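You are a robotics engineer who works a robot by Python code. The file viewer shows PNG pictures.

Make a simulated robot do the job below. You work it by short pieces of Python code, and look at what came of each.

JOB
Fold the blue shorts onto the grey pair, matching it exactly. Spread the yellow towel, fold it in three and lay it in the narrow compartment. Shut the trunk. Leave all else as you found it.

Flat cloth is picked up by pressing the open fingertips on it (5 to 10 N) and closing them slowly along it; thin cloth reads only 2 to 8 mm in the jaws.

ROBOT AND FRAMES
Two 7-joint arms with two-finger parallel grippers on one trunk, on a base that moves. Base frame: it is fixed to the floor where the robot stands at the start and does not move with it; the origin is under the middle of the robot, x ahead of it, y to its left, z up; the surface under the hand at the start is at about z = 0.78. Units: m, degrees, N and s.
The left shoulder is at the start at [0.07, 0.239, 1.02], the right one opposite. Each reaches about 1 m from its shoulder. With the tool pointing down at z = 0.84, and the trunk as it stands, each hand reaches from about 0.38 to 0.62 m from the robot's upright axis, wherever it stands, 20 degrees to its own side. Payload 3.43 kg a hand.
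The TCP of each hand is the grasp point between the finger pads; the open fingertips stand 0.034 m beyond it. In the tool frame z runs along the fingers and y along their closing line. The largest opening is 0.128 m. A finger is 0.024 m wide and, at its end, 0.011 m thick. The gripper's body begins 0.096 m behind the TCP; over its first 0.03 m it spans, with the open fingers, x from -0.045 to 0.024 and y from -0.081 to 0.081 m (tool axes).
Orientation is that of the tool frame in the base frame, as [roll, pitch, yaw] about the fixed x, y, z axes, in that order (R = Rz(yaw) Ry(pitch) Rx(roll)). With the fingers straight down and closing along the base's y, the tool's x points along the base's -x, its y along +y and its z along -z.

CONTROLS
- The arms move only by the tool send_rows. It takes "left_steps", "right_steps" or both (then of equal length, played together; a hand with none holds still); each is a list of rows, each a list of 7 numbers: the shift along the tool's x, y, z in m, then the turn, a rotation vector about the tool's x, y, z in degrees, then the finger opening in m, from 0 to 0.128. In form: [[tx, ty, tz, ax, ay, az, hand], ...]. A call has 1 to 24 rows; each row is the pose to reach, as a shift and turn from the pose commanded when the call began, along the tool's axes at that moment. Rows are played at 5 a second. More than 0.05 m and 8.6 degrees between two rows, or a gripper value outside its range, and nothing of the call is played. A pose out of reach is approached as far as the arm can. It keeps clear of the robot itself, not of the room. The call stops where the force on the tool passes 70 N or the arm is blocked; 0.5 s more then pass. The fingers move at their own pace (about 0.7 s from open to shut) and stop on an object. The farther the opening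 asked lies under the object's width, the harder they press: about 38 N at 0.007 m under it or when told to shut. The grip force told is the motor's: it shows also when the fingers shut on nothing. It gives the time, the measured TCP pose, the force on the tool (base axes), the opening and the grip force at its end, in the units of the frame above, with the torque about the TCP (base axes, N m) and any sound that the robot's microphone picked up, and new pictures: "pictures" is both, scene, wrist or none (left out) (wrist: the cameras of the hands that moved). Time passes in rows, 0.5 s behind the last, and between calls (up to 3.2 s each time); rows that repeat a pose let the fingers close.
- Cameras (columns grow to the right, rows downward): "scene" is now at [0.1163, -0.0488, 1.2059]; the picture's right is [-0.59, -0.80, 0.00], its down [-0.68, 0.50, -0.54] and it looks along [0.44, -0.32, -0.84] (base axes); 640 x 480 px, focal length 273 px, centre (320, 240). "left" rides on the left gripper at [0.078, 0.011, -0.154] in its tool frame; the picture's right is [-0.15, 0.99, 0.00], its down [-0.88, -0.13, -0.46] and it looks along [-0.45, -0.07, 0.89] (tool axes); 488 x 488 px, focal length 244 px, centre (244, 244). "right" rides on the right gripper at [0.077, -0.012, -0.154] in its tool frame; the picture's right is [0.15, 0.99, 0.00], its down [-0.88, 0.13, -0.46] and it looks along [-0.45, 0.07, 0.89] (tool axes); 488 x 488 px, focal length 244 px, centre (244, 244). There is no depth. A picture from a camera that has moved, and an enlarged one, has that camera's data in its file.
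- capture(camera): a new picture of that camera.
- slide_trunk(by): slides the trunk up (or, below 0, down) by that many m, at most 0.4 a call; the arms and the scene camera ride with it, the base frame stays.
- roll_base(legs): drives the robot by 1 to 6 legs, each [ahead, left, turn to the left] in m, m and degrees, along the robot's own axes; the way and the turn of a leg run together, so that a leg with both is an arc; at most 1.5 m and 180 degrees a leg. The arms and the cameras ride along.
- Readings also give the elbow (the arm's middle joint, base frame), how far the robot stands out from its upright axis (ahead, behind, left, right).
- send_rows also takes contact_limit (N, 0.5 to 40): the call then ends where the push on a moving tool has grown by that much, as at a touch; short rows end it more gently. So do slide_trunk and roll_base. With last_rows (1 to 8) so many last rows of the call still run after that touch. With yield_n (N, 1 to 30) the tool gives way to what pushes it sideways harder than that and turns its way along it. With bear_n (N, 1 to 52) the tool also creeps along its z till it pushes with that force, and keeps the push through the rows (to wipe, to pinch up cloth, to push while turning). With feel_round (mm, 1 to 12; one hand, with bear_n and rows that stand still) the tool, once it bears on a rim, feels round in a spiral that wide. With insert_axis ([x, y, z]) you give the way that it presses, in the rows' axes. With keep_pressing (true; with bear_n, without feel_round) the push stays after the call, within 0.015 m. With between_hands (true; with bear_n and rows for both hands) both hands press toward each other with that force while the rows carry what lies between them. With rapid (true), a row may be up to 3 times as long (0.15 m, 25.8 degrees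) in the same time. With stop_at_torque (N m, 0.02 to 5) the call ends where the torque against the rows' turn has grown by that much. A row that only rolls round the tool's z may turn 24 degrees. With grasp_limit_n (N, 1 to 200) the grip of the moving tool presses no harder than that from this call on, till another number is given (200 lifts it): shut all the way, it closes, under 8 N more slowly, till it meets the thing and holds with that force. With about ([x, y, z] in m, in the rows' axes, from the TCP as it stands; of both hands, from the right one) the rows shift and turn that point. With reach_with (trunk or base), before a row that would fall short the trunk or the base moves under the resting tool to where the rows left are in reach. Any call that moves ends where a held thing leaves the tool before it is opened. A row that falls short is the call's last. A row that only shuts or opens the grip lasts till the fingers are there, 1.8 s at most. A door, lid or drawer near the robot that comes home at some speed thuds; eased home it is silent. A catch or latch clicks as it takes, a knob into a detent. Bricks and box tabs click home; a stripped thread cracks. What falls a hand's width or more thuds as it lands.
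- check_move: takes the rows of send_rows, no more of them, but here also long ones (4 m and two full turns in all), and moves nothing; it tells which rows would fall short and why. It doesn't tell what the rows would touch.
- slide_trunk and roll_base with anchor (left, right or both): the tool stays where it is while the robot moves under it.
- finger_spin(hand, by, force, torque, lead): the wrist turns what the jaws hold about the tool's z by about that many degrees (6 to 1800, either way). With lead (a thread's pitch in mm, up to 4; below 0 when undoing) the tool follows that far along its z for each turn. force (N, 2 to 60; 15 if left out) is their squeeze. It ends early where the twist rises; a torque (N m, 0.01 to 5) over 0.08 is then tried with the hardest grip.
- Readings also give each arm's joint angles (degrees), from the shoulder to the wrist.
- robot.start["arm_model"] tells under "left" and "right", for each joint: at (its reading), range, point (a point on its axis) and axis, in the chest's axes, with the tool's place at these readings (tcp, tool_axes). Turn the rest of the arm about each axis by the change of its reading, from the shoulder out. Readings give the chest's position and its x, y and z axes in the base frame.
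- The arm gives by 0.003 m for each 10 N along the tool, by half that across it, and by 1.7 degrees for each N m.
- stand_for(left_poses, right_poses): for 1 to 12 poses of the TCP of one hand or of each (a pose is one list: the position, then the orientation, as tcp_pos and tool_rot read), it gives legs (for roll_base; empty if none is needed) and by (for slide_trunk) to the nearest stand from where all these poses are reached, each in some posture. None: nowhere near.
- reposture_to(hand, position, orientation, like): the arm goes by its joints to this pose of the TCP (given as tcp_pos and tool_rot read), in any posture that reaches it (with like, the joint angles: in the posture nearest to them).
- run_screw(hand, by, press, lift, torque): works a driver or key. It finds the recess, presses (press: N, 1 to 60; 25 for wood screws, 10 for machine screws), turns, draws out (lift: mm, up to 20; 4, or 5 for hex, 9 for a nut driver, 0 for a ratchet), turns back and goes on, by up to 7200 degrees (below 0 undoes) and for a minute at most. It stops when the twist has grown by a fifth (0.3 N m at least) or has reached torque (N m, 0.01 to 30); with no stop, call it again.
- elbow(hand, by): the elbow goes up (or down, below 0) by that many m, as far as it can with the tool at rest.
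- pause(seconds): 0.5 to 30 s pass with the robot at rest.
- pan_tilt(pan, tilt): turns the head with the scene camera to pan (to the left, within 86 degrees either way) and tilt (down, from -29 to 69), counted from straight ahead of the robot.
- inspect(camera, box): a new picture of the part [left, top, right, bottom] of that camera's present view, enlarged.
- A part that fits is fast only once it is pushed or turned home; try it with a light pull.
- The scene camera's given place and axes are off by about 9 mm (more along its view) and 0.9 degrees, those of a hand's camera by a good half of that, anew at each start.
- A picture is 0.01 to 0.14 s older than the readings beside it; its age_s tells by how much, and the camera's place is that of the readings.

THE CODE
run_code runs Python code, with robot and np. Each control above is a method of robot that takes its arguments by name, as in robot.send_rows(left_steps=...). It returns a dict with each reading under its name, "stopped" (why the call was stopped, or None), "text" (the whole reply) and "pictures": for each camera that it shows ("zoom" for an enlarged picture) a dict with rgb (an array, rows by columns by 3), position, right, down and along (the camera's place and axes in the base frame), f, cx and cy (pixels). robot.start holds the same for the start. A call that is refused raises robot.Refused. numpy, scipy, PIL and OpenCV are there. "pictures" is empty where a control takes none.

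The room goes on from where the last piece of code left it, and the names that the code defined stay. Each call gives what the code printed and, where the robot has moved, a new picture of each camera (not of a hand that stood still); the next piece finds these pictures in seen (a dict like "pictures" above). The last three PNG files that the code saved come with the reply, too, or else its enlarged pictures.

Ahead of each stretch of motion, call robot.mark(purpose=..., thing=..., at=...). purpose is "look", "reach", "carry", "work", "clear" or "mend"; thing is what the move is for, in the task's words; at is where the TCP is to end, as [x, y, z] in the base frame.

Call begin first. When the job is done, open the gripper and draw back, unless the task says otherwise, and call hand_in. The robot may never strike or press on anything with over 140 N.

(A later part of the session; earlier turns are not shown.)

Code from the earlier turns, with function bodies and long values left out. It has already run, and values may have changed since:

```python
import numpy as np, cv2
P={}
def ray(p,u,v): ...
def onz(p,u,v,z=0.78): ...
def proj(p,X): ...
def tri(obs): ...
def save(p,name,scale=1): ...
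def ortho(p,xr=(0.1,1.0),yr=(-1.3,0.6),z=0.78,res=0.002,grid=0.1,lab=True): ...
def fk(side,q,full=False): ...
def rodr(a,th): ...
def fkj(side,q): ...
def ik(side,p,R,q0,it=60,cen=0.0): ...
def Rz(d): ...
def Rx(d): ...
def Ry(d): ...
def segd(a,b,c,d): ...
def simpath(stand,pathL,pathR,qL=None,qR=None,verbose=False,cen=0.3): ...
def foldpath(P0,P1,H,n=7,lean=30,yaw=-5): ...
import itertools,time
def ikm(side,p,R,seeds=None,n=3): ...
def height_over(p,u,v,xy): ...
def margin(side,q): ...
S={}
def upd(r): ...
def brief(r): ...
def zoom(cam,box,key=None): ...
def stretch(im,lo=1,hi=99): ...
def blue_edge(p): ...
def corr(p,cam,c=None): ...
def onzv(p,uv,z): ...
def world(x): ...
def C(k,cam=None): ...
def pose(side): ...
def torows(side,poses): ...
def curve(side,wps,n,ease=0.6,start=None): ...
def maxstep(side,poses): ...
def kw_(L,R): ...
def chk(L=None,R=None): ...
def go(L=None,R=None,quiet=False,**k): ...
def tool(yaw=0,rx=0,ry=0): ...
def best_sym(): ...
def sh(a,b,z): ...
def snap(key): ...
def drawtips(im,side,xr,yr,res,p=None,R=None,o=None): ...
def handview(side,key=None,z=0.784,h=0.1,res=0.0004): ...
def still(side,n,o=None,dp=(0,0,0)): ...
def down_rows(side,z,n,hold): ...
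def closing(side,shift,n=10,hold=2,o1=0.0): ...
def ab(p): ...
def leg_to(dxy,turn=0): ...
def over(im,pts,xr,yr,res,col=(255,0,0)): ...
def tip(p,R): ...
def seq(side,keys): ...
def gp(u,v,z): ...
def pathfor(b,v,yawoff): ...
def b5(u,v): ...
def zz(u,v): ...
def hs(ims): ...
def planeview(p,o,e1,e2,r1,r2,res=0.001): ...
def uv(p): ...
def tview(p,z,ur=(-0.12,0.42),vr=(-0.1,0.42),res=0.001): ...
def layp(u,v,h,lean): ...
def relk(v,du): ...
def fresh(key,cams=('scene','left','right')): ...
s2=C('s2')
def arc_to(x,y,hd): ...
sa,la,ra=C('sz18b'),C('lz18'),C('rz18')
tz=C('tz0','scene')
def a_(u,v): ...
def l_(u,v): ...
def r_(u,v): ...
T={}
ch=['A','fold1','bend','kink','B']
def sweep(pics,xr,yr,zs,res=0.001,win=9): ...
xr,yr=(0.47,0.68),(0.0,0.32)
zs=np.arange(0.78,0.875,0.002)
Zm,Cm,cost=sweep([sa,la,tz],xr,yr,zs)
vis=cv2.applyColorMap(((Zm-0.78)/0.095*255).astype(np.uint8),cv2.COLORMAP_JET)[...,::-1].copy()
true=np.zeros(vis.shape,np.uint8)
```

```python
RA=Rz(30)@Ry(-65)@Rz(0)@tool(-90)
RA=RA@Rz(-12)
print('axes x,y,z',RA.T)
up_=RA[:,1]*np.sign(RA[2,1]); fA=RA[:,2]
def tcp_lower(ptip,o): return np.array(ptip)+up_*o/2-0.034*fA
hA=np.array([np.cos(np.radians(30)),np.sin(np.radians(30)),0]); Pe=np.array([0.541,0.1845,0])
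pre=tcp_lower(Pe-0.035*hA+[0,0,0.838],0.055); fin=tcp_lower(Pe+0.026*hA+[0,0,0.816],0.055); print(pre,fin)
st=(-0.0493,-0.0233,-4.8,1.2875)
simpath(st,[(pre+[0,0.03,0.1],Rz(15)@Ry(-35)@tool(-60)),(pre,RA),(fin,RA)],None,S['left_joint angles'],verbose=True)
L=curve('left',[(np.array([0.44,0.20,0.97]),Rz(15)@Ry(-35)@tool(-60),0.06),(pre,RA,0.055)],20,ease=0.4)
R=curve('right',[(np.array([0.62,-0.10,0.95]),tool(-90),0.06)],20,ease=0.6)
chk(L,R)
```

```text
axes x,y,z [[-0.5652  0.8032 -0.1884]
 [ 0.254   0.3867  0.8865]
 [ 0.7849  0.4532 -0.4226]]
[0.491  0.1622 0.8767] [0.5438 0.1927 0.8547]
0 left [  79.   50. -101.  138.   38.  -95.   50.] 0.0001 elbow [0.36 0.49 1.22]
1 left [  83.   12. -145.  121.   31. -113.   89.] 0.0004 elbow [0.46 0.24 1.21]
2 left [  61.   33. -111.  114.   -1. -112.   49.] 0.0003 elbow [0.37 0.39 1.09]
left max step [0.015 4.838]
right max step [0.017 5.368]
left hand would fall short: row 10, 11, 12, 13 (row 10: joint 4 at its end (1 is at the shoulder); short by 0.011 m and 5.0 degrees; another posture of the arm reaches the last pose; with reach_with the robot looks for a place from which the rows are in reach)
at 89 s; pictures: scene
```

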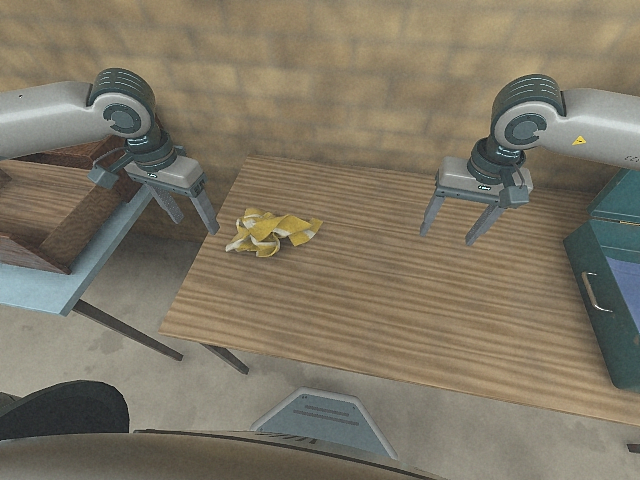

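```python
def planA(az,pitch):
    global RA,up_,fA,hA,pre,fin
    RA=Rz(az)@Ry(-(90-pitch))@tool(-90)@Rz(-10)
    up_=RA[:,1]*np.sign(RA[2,1]); fA=RA[:,2]; hA=np.array([np.cos(np.radians(az)),np.sin(np.radians(az)),0])
    pre=tcp_lower(Pe-0.038*hA+[0,0,0.84],0.055); fin=tcp_lower(Pe+0.026*hA+[0,0,0.816],0.055)
    return curve('left',[(np.array([0.49,0.21,0.965]),Rz(az/3)@Ry(-28)@tool(-55),0.06),(pre,RA,0.055)],18,ease=0.4)
R=curve('right',[(np.array([0.62,-0.10,0.95]),tool(-90),0.06)],18,ease=0.6)
for az,pt in[(22,28),(15,28),(8,28)]:
    L=planA(az,pt); print(az,pt); simpath(st,[(pre,RA),(fin,RA)],None,S['left_joint angles'],verbose=True); chk(L,R)
```

```text
22 28
0 left [  79.   22. -139.  126.   15. -113.   72.] 0.0004 elbow [0.44 0.32 1.19]
1 left [  53.   39. -101.  117.   -8. -102.   34.] 0.0003 elbow [0.34 0.43 1.07]
left max step [0.014 5.518]
right max step [0.019 5.96 ]
every row is in reach
15 28
0 left [  47.   42.  -98.  129.  -17. -106.   26.] 0.0004 elbow [0.3  0.45 1.05]
1 left [ 34.  42. -76. 119. -19. -91.  14.] 0.0001 elbow [0.25 0.46 1.01]
left max step [0.014 5.689]
right max step [0.019 5.96 ]
every row is in reach
8 28
0 left [ 44.  47. -96. 131. -20. -97.  22.] 0.0003 elbow [0.28 0.48 1.06]
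1 left [ 34.  46. -78. 120. -19. -83.  13.] 0.0001 elbow [0.25 0.48 1.03]
left max step [0.013 5.899]
right max step [0.019 5.96 ]
every row is in reach
at 89 s; pictures: scene
```

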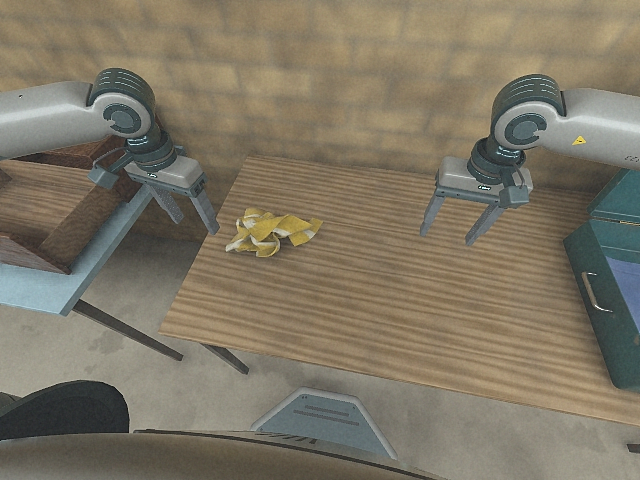

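```python
s18=C('s18')
for zt in np.arange(0.70,0.95,0.04):
    a,b=onz(s2,186,124,zt),onz(s2,0,272,zt); c,d=onz(s18,62,312,zt),onz(s18,140,198,zt)
    n=np.array([-(b-a)[1],(b-a)[0],0]); n/=np.linalg.norm(n); print(round(zt,2),(c-a)@n,(d-a)@n,c,d)
save(P['s18']['rgb'][100:380,0:260],'a.png',3); save(P['s2']['rgb'][30:310,0:260],'b.png',3)
```

```text
0.7 0.05651496653468785 0.03481606184013742 [0.3116 0.7636 0.7   ] [0.7731 0.7467 0.7   ]
0.74 0.03457021494860102 0.013985097859720607 [0.3005 0.7233 0.74  ] [0.7383 0.7072 0.74  ]
0.78 0.012625463362514187 -0.006845866120696322 [0.2894 0.6829 0.78  ] [0.7035 0.6677 0.78  ]
0.82 -0.00931928822357277 -0.02767683010111329 [0.2784 0.6425 0.82  ] [0.6688 0.6281 0.82  ]
0.86 -0.03126403980965974 -0.0485077940815302 [0.2673 0.6021 0.86  ] [0.634  0.5886 0.86  ]
0.9 -0.053208791395746684 -0.06933875806194711 [0.2562 0.5617 0.9   ] [0.5992 0.5491 0.9   ]
0.94 -0.07515354298183356 -0.0901697220423639 [0.2451 0.5213 0.94  ] [0.5645 0.5096 0.94  ]
at 89 s; pictures: a.png, b.png
```

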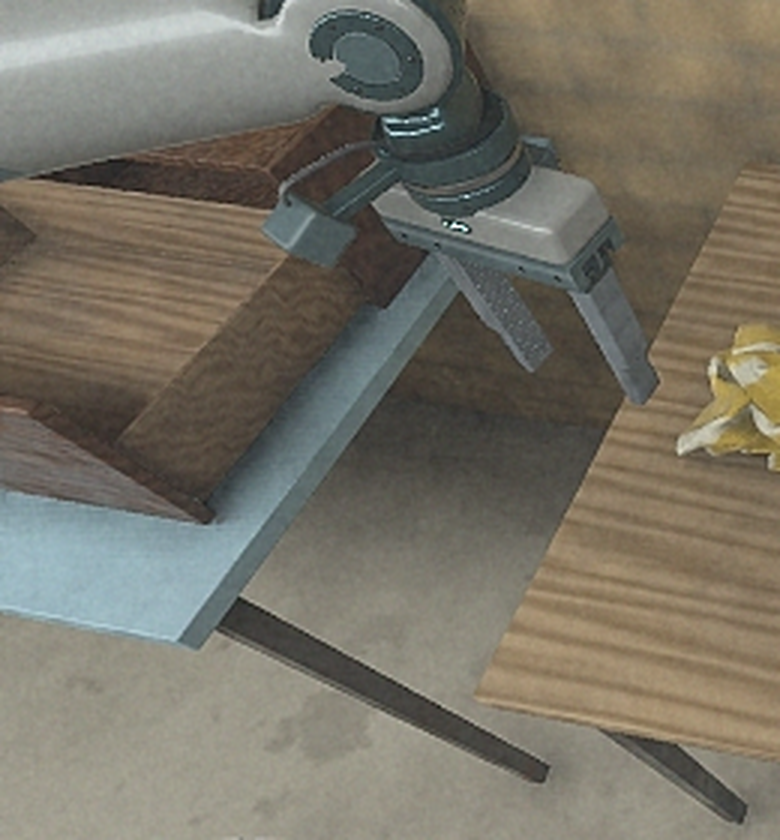

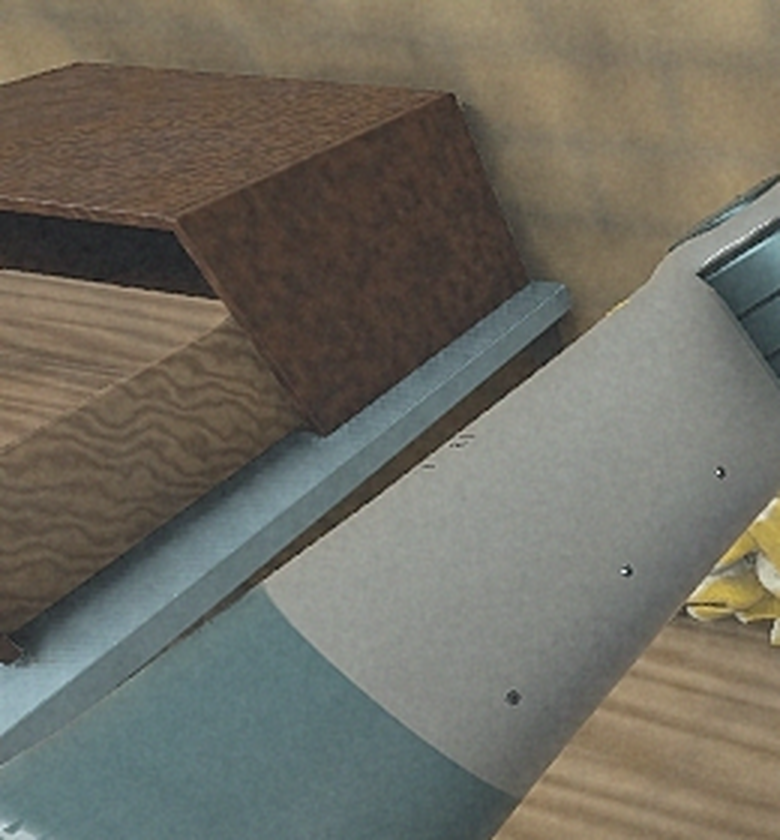

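```python
L=planA(18,28)
robot.mark(purpose='reach',thing='yellow towel',at=list(fin))
t=robot.check_move(**kw_(L,R))['text']; print(t)
if 'every row' in t:
    r=go(L,R); fresh('19')
    zoom('left',[140,110,360,330],'lz19'); zoom('scene',[218,192,330,276],'sz19')
    def marks(p,pts,col=(255,0,0)):
        im=p['rgb'].copy()
        for X in pts:
            u,v=proj(p,X); cv2.circle(im,(int(u),int(v)),3,col,-1)
        return im
    path=[Pe+s*hA+[0,0,z] for s,z in((-0.038,0.84),(-0.015,0.827),(0,0.821),(0.026,0.816))]
    save(marks(C('lz19'),path+[T['A']]),'a.png',1.8); save(marks(C('sz19'),path+[T['A']]),'b.png',1.6)
```

```text
every row is in reach
t 94.1 stopped: None
left p [0.4874 0.1727 0.8795] rot [118.5, 8.6, 112.7] F [-0.8, -1.3, 1.1] open 0.0562 grip 0.2 q [62.2, 36.1, -117.5, 129.1, -6.1, -113.8, 44.2]
right p [ 0.6196 -0.0998  0.9503] rot [-180.0, 0.0, 90.1] F [0.5, -1.8, -0.1] open 0.0614 grip 0.0 q [80.7, 13.8, -90.2, 77.2, -98.6, 85.5, -31.1]
base [-0.0493, -0.0233, -4.8] chest [-0.0415, -0.0207, 1.288]
  > left joints allow a turn about the tool's z of: [250.0, -220.0]
  > right joints allow a turn about the tool's z of: [220.0, -140.0]
at 94 s; pictures: scene, right, left, a.png, b.png
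```

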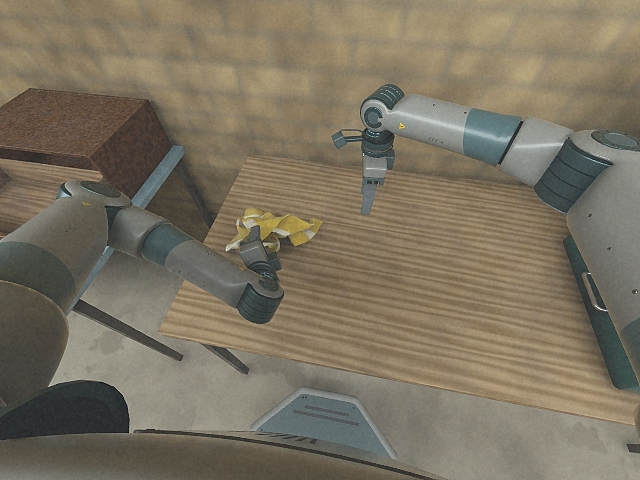

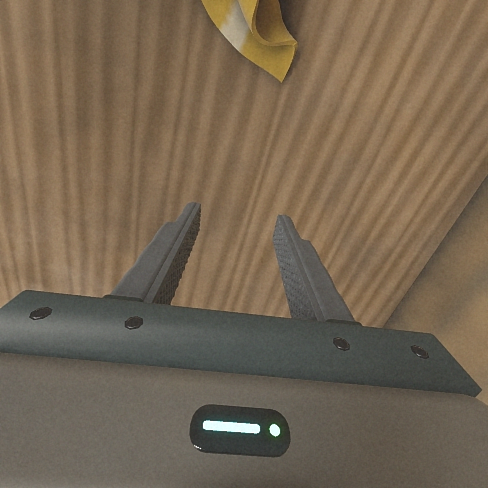

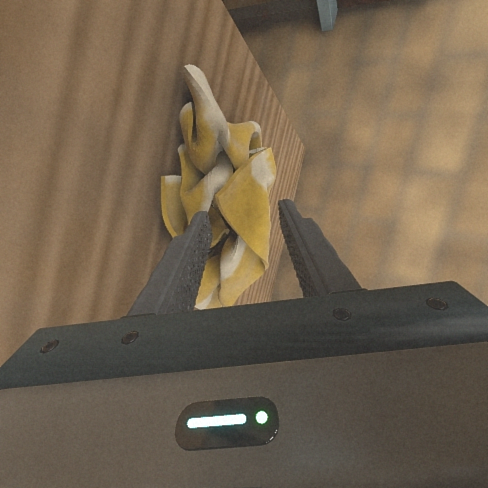

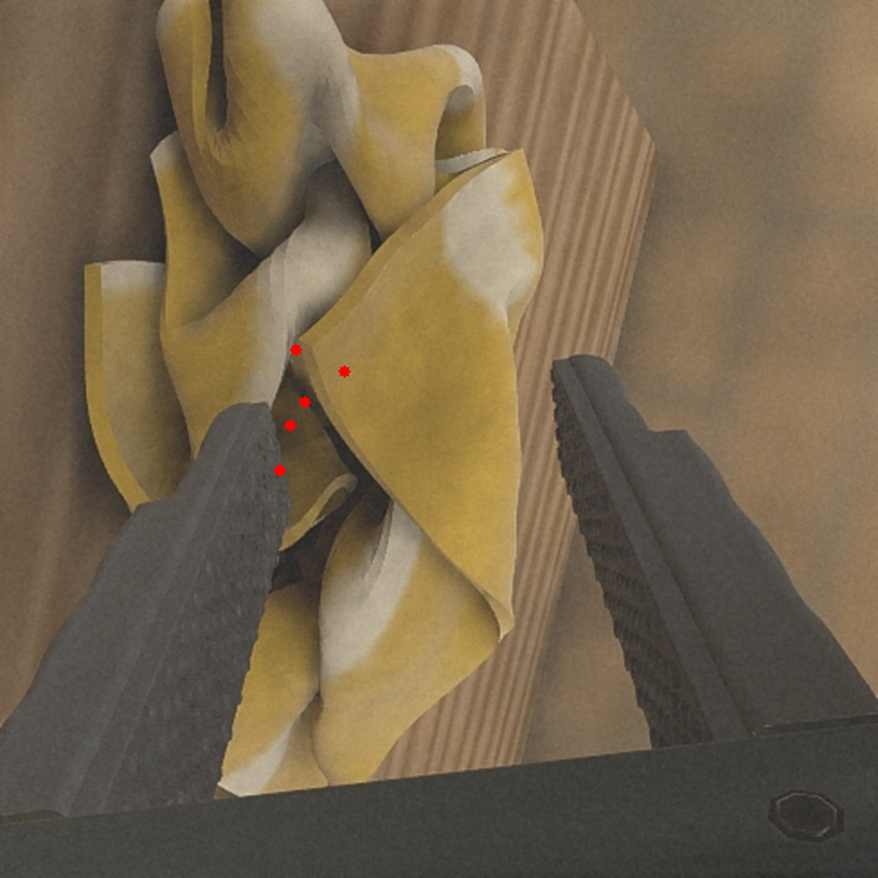

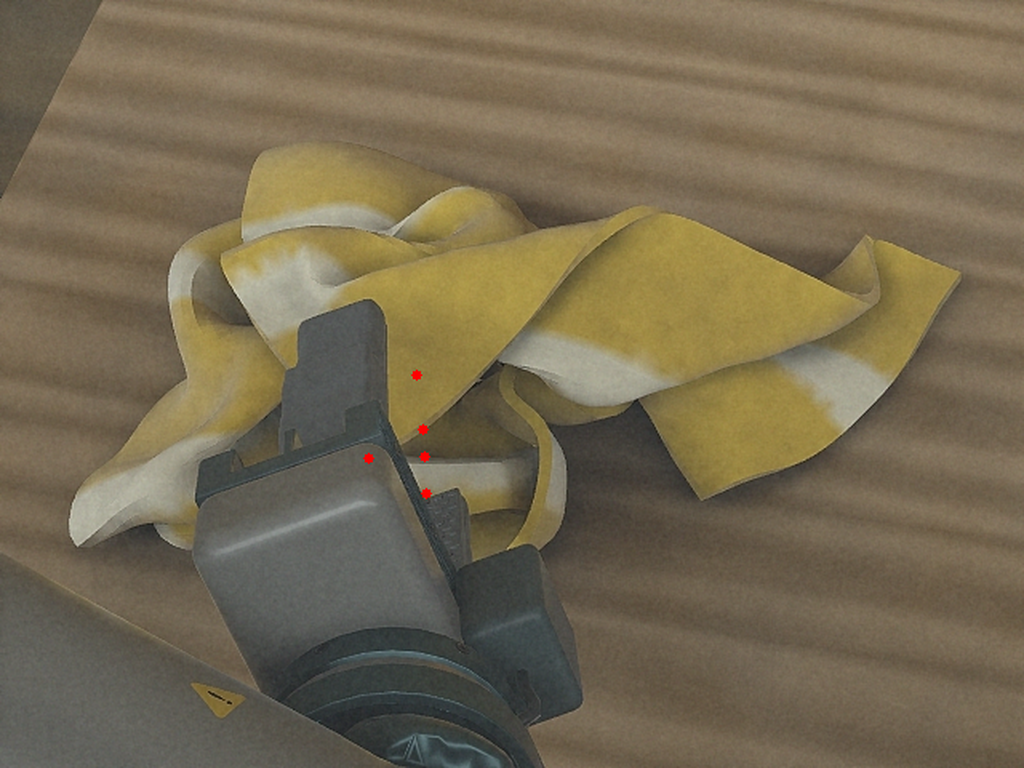

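```python
side=np.array([hA[1],-hA[0],0])
pts=[Pe+s*hA+0.003*side+[0,0,z] for s,z in((-0.016,0.824),(0,0.818),(0.028,0.816))]
L=curve('left',[(tcp_lower(q,0.055),RA,0.055) for q in pts],8,ease=0.6)
t=robot.check_move(**kw_(L,None))['text']; print(t)
if 'every row' in t:
    r=go(L,None)
    save(zoom('left',[140,110,360,330],'lz20'),'a.png',1.8); save(zoom('scene',[218,192,330,276],'sz20'),'b.png',1.4)
```

```text
every row is in reach
t 96.5 stopped: None
left p [0.5505 0.1901 0.8561] rot [118.4, 9.1, 112.8] F [-0.7, -1.2, 1.4] open 0.0551 grip 0.0 q [64.1, 38.2, -116.3, 119.2, -4.8, -101.3, 44.1]
right p [ 0.6196 -0.0997  0.9504] rot [-180.0, 0.0, 90.1] F [0.4, -1.1, 0.6] open 0.0614 grip 0.1 q [80.7, 13.8, -90.2, 77.2, -98.6, 85.6, -31.1]
base [-0.0493, -0.0233, -4.8] chest [-0.0414, -0.0207, 1.288]
  > left joints allow a turn about the tool's z of: [240.0, -220.0]
at 97 s; pictures: scene, left, a.png, b.png
```

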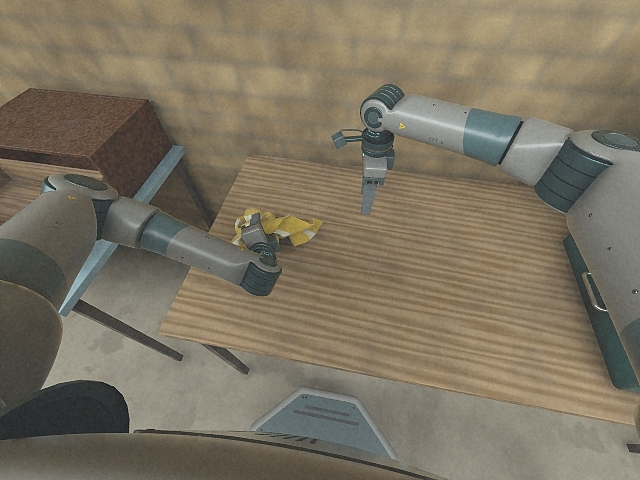

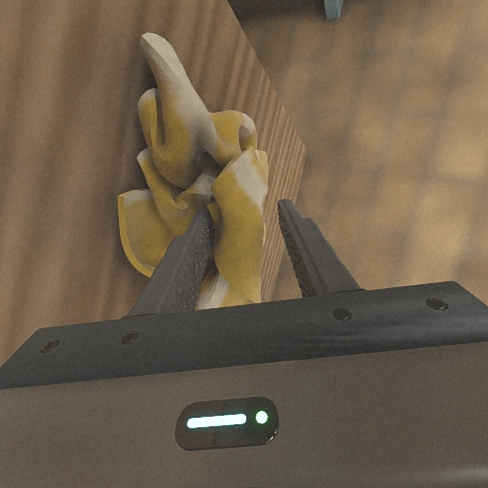

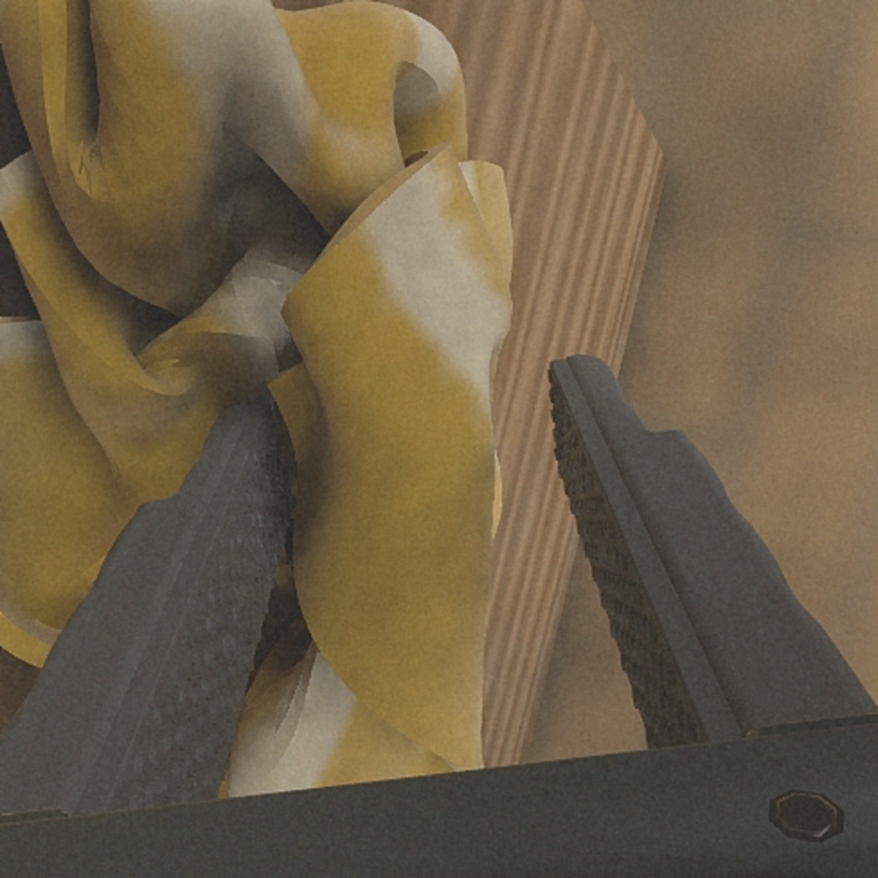

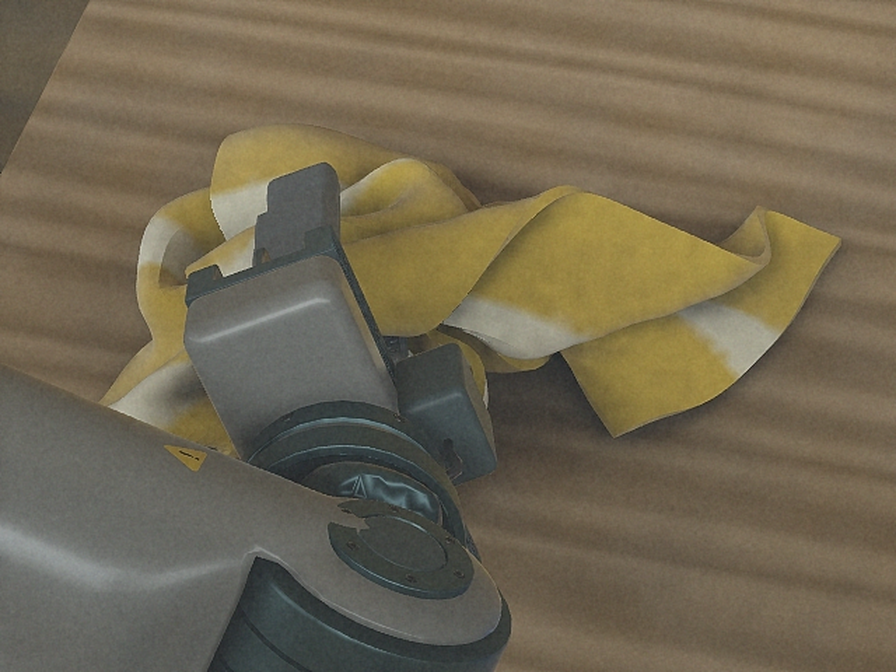

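```python
zoom('left',[185,165,275,290],'lz20b'); save(stretch(P['lz20b']['rgb']),'a.png',2)
l20,s20=C('lz20'),C('sz20'); pL,RL=pose('left')
# epipolar walk: scene points on the roll's near rim, drawn into the left picture at several heights
im=P['lz20']['rgb'].copy(); im=cv2.resize(im,None,fx=1.8,fy=1.8)
for (u,v),col in(((428,334),(255,0,0)),((390,334),(0,0,255)),((470,290),(0,255,0))):
    for z in np.arange(0.81,0.871,0.01):
        X=onz(s20,u/1.4,v/1.4,z); a,b=proj(l20,X)*1.8; cv2.circle(im,(int(a),int(b)),3,col,-1); cv2.putText(im,'%d'%round(z*100),(int(a)+4,int(b)),0,0.4,col,1)
        print((u,v),round(z,2),X,'tool',RL.T@(X-pL))
for sg in(-1,1):
    for a0 in(-.012,.012):
        for d in(0.034,0.024,0.014,0.004):
            a,b=proj(l20,pL+RL@np.array([a0,sg*0.0275,d]))*1.8; cv2.circle(im,(int(a),int(b)),2,(255,255,255),-1)
save(im,'b.png')
```

```text
(428, 334) 0.81 [0.5694 0.1701 0.81  ] tool [-0.0181 -0.039   0.0321]
(428, 334) 0.82 [0.5624 0.1672 0.82  ] tool [-0.0196 -0.0339  0.0207]
(428, 334) 0.83 [0.5553 0.1644 0.83  ] tool [-0.0211 -0.0289  0.0093]
(428, 334) 0.84 [0.5483 0.1615 0.84  ] tool [-0.0227 -0.0238 -0.0021]
(428, 334) 0.85 [0.5412 0.1586 0.85  ] tool [-0.0242 -0.0187 -0.0135]
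(428, 334) 0.86 [0.5342 0.1557 0.86  ] tool [-0.0257 -0.0136 -0.0249]
(428, 334) 0.87 [0.5271 0.1528 0.87  ] tool [-0.0272 -0.0086 -0.0363]
(390, 334) 0.81 [0.5682 0.1845 0.81  ] tool [-0.0046 -0.035   0.035 ]
(390, 334) 0.82 [0.5612 0.1814 0.82  ] tool [-0.0063 -0.03    0.0236]
(390, 334) 0.83 [0.5541 0.1783 0.83  ] tool [-0.008  -0.025   0.0121]
(390, 334) 0.84 [0.5471 0.1752 0.84  ] tool [-0.0097 -0.0199  0.0007]
(390, 334) 0.85 [0.5401 0.1721 0.85  ] tool [-0.0114 -0.0149 -0.0108]
(390, 334) 0.86 [0.533 0.169 0.86 ] tool [-0.0131 -0.0099 -0.0222]
(390, 334) 0.87 [0.526  0.1659 0.87  ] tool [-0.0148 -0.0049 -0.0337]
(470, 290) 0.81 [0.5915 0.158  0.81  ] tool [-0.0376 -0.0343  0.0474]
(470, 290) 0.82 [0.5841 0.1553 0.82  ] tool [-0.0388 -0.0293  0.0357]
(470, 290) 0.83 [0.5767 0.1526 0.83  ] tool [-0.0401 -0.0243  0.0241]
(470, 290) 0.84 [0.5694 0.1499 0.84  ] tool [-0.0413 -0.0193  0.0125]
(470, 290) 0.85 [0.562  0.1472 0.85  ] tool [-0.0425 -0.0143  0.0008]
(470, 290) 0.86 [0.5546 0.1445 0.86  ] tool [-0.0437 -0.0093 -0.0108]
(470, 290) 0.87 [0.5472 0.1418 0.87  ] tool [-0.0449 -0.0043 -0.0224]
at 97 s; pictures: a.png, b.png
```

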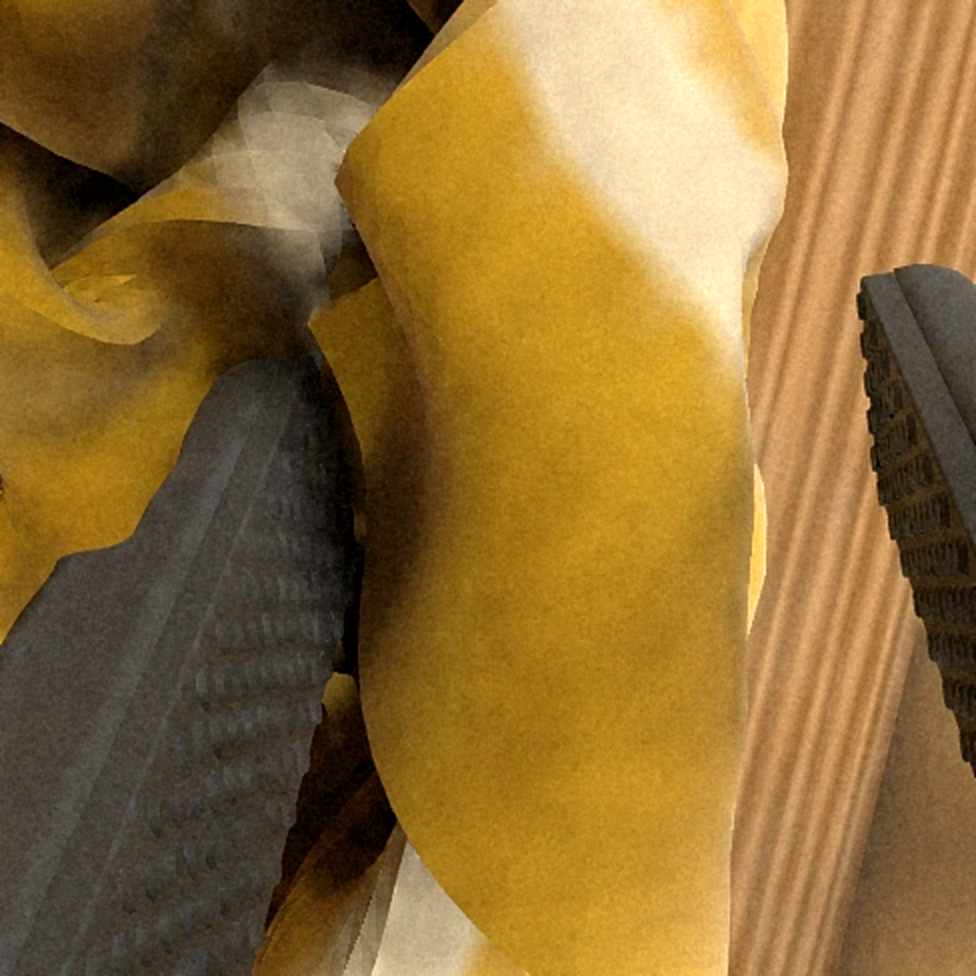

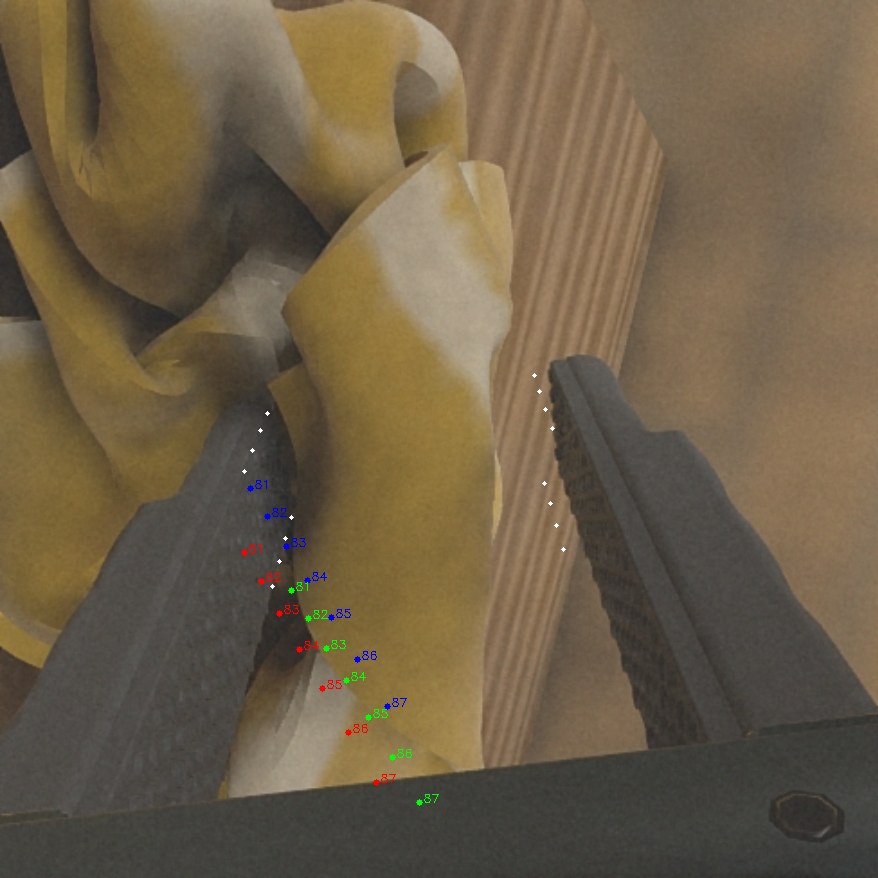

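```python
L=closing('left',-0.016*up_,n=5,hold=2)
r=go(L,None)
if 0.001<r['left_opening']<0.02:
    robot.mark(purpose='work',thing='yellow towel',at=[0.63,0.215,0.99])
    p,_=pose('left')
    TA=Rz(5)@Ry(-20)@tool(-90)
    L=curve('left',[(p+np.array([0.005,0,0.05]),Rz(15)@Ry(-50)@tool(-90),0),(np.array([0.625,0.215,0.975]),TA,0)],12,ease=0.6)
    t=robot.check_move(**kw_(L,None))['text']; print(t)
    if 'every row' in t:
        r=go(L,None); fresh('21')
        save(zoom('scene',[200,150,360,270],'sz21'),'a.png',1.6); save(zoom('right',[170,0,330,160],'rz21'),'b.png',1.5)
```

```text
t 98.0 stopped: None
left p [0.5442 0.1847 0.8425] rot [118.5, 9.2, 112.8] F [-1.1, -1.3, 1.4] open 0.0078 grip 17.4 q [62.4, 37.1, -116.4, 118.0, -5.8, -101.5, 44.8]
right p [ 0.6196 -0.0998  0.9504] rot [-180.0, 0.0, 90.1] F [0.7, -1.0, 0.2] open 0.0614 grip 0.1 q [80.7, 13.8, -90.2, 77.2, -98.6, 85.6, -31.1]
base [-0.0493, -0.0233, -4.8] chest [-0.0414, -0.0207, 1.288]
  > left joints allow a turn about the tool's z of: [240.0, -220.0]
every row is in reach
t 100.9 stopped: None
left p [0.6244 0.2149 0.9748] rot [159.9, -0.1, 95.0] F [-1.5, -0.7, 0.3] open 0.0067 grip 14.9 q [92.7, 48.7, -107.9, 109.0, 65.8, -68.7, -13.2]
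right p [ 0.6198 -0.0995  0.9502] rot [-180.0, 0.1, 90.1] F [0.9, -2.0, 0.8] open 0.0614 grip 0.2 q [80.7, 13.9, -90.1, 77.4, -98.6, 85.6, -31.0]
base [-0.0493, -0.0233, -4.8] chest [-0.0408, -0.0203, 1.2876]
  > left joints allow a turn about the tool's z of: [170.0, -220.0]
at 101 s; pictures: scene, left, a.png, b.png
```

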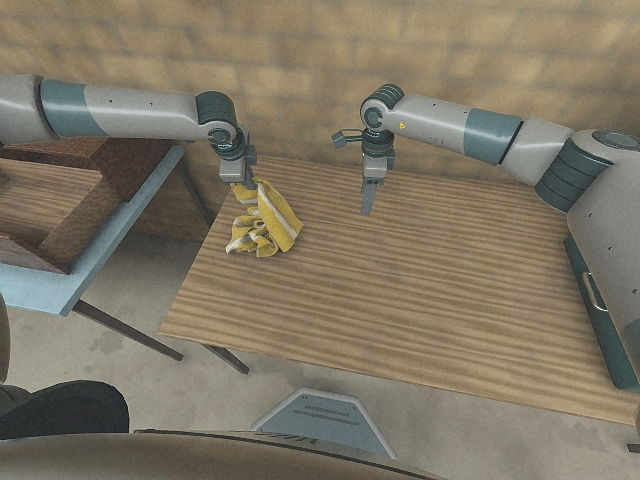

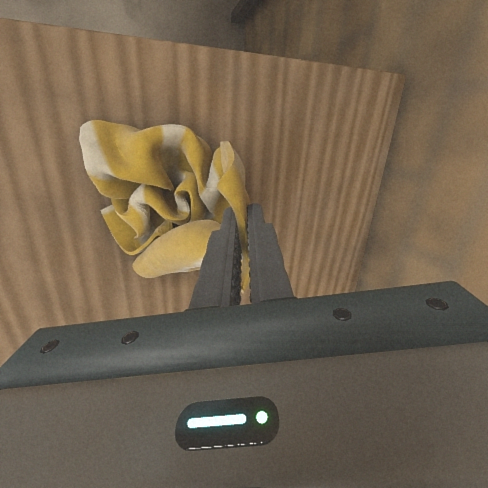

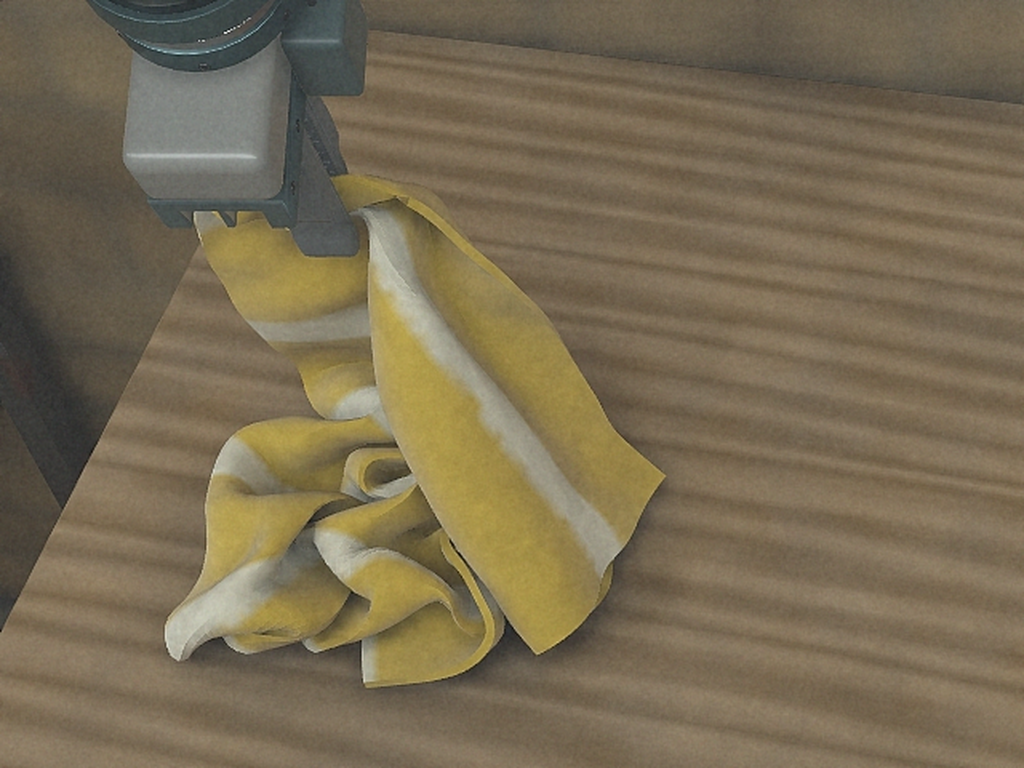

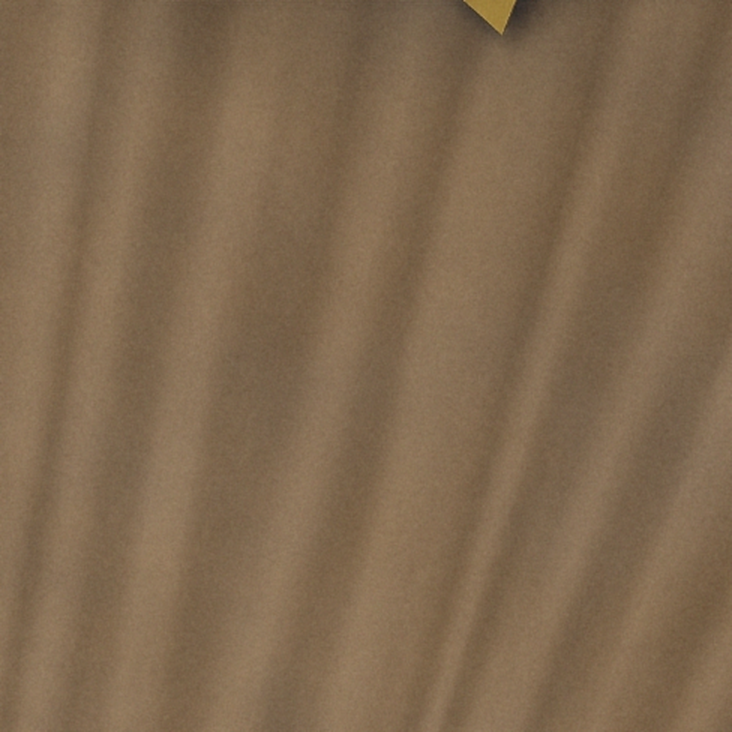

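```python
s21,r21,l21=C('sz21'),C('rz21'),C('l21')
B,e=tri([(s21,665/1.6,477/1.6),(r21,501/1.5,34/1.5)]); print('B',B,e)
for nm,(u,v) in dict(stripe1=(625,543),stripe2=(603,576),fold=(538,655),E1=(610,425),E2=(552,325)).items():
    print(nm,[onz(s21,u/1.6,v/1.6,z) for z in(0.785,0.80,0.83)])
print('fold',tri([(s21,538/1.6,655/1.6),(l21,133,266)]))
print('edge dirs in right cam',onz(r21,464/1.5,0,B[2]),onz(r21,517/1.5,0,B[2]))
save(zoom('left',[110,130,290,310],'lz21'),'a.png',1.8)
```

```text
B [0.6372 0.0816 0.7785] [array([-0.4, -0.1]), array([-0.3,  1.3])]
stripe1 [array([0.5897, 0.0949, 0.785 ]), array([0.5791, 0.0923, 0.8   ]), array([0.5578, 0.0873, 0.83  ])]
stripe2 [array([0.5693, 0.1028, 0.785 ]), array([0.5591, 0.1001, 0.8   ]), array([0.5387, 0.0947, 0.83  ])]
fold [array([0.522 , 0.1267, 0.785 ]), array([0.5128, 0.1235, 0.8   ]), array([0.4945, 0.1171, 0.83  ])]
E1 [array([0.6632, 0.1127, 0.785 ]), array([0.651 , 0.1098, 0.8   ]), array([0.6266, 0.104 , 0.83  ])]
E2 [array([0.7295, 0.1535, 0.785 ]), array([0.7158, 0.1497, 0.8   ]), array([0.6885, 0.1421, 0.83  ])]
fold (array([0.5192, 0.1244, 0.7915]), [array([ 1.5, -1.1]), array([-0.9, -0.6])])
edge dirs in right cam [0.6281 0.0862 0.7785] [0.6395 0.0879 0.7785]
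at 101 s; pictures: a.png
```

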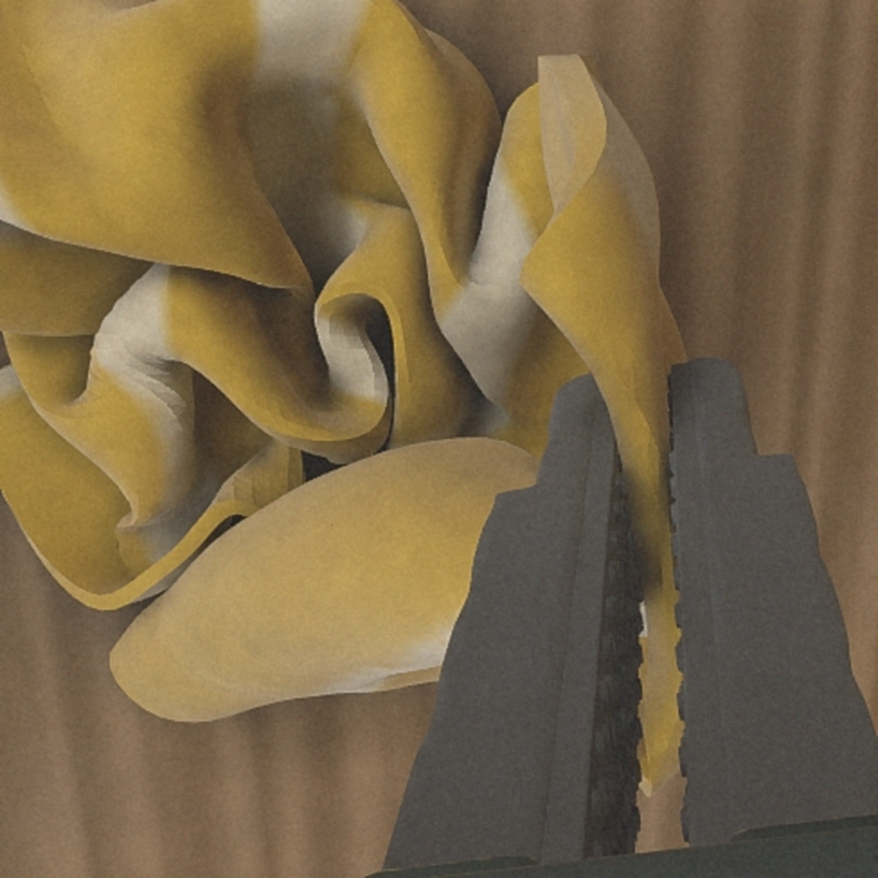

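```python
RB=Rz(-15)@Rx(25)@tool(-90)
dB=np.array([np.cos(np.radians(-15)),np.sin(np.radians(-15)),0]); lB=np.array([-dB[1],dB[0],0]); B=np.array([0.636,0.081,0.0])
robot.mark(purpose='reach',thing='yellow towel',at=[0.63,0.085,0.82])
preB=tip(B-0.011*dB-0.015*lB+[0,0,0.835],RB)
R=curve('right',[(preB,RB,0.058)],10,ease=0.7)
t=robot.check_move(**kw_(None,R))['text']; print(t,preB)
if 'every row' in t:
    r=go(None,R); fresh('22')
    save(zoom('right',[120,40,360,280],'rz22'),'a.png',2)
```

```text
every row is in reach [0.6178 0.0555 0.8658]
t 103.4 stopped: None
left p [0.6248 0.2149 0.9754] rot [159.8, -0.2, 95.1] F [-1.2, -0.5, 0.7] open 0.0067 grip 14.7 q [92.7, 48.6, -107.9, 109.0, 65.7, -68.8, -13.0]
right p [0.6183 0.0555 0.8663] rot [179.9, -24.9, 74.7] F [0.6, -2.4, -0.8] open 0.0588 grip 0.1 q [67.0, 6.9, -84.6, 72.4, -106.1, 61.2, -16.1]
base [-0.0493, -0.0233, -4.8] chest [-0.041, -0.0198, 1.2876]
  > right joints allow a turn about the tool's z of: [210.0, -150.0]
at 103 s; pictures: scene, right, a.png
```

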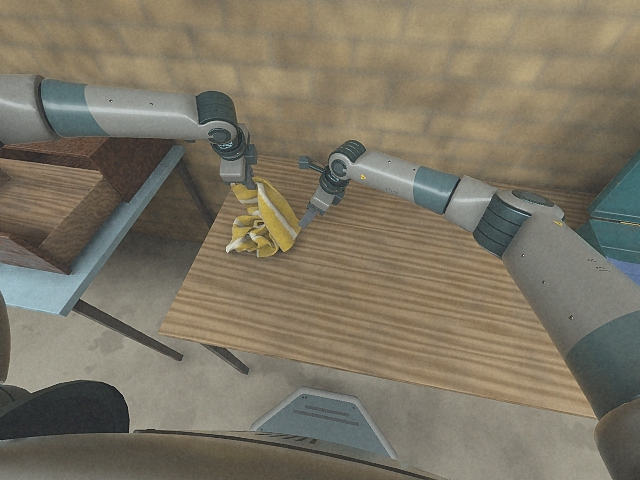

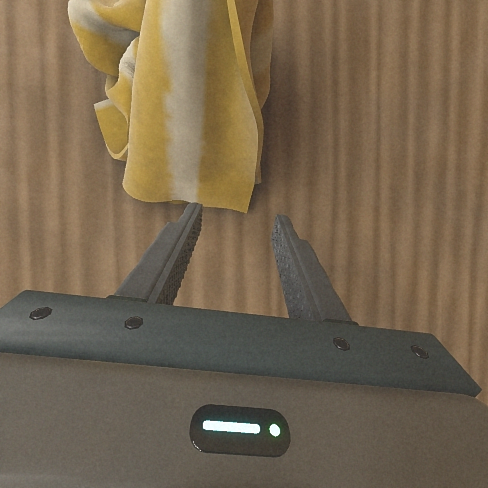

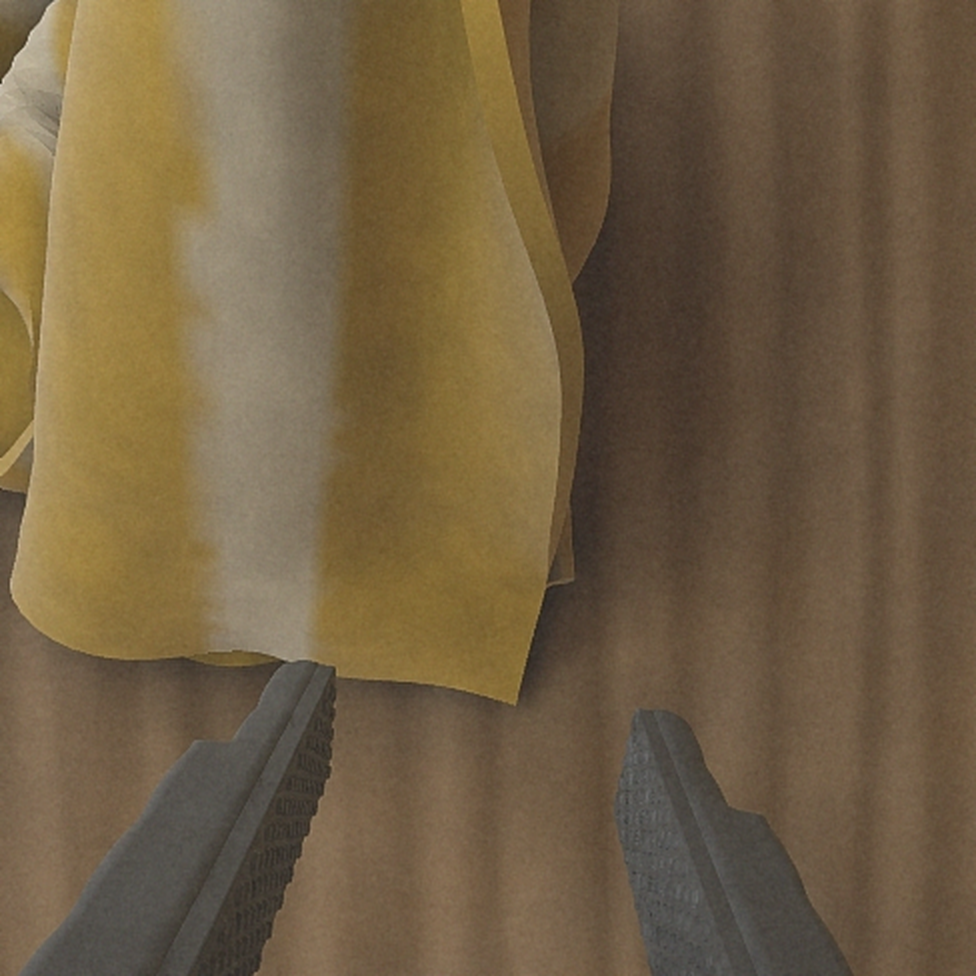

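```python
r22=C('rz22')
B,e=tri([(s21,665/1.6,477/1.6),(r22,517/2,706/2),(r21,501/1.5,34/1.5)]); print(B,e)
B=onz(r22,517/2,706/2,0.783); Lp=onz(r22,380/2,680/2,0.786); print(B,Lp,'lower',onz(r22,573/2,581/2,0.785),onz(r22,235/2,666/2,0.785))
B0=np.r_[B[:2],0]; print('L edge offset at 0.03',(Lp-B)@dB,(Lp-B)@lB)
o=0.048
cB=B0-0.011*dB+(0.011+0.011)*lB
R=curve('right',[(tip(cB-0.004*lB+[0,0,0.812],RB),RB,o),(tip(cB+[0,0,0.796],RB),RB,o)],6,ease=0.6)
pL,RL=pose('left')
L=curve('left',[(pL+np.array([0,-0.012,-0.015]),RL,0)],6,ease=0.6)
r=go(L,R,quiet=True)
r=go(None,still('right',4),bear_n=6)
save(zoom('right',[150,110,330,290],'rz23'),'a.png',1.6)
```

```text
[0.6372 0.0802 0.7794] [array([ 1.3, -0.7]), array([-1.7, -4.2]), array([-0.8,  5.7])]
[0.6375 0.0777 0.783 ] [0.6035 0.0886 0.786 ] lower [0.6559 0.1074 0.785 ] [0.5679 0.0969 0.785 ]
L edge offset at 0.03 -0.03560373754839162 0.001732089619293784
t 106.5 stopped: None
left p [0.6249 0.2029 0.9602] rot [159.7, -0.2, 95.1] F [-0.9, 0.2, 0.9] open 0.0067 grip 14.9 q [91.0, 47.0, -107.9, 108.3, 64.1, -68.3, -11.3]
right p [0.6292 0.0896 0.8226] rot [-179.5, -25.2, 75.0] F [0.2, -2.8, 1.6] open 0.0477 grip 0.0 q [64.1, 0.2, -85.0, 60.2, -105.1, 57.7, -22.7]
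base [-0.0493, -0.0233, -4.9] chest [-0.0412, -0.0198, 1.2876]
  > right joints allow a turn about the tool's z of: [210.0, -150.0]
at 107 s; pictures: scene, right, left, a.png
```

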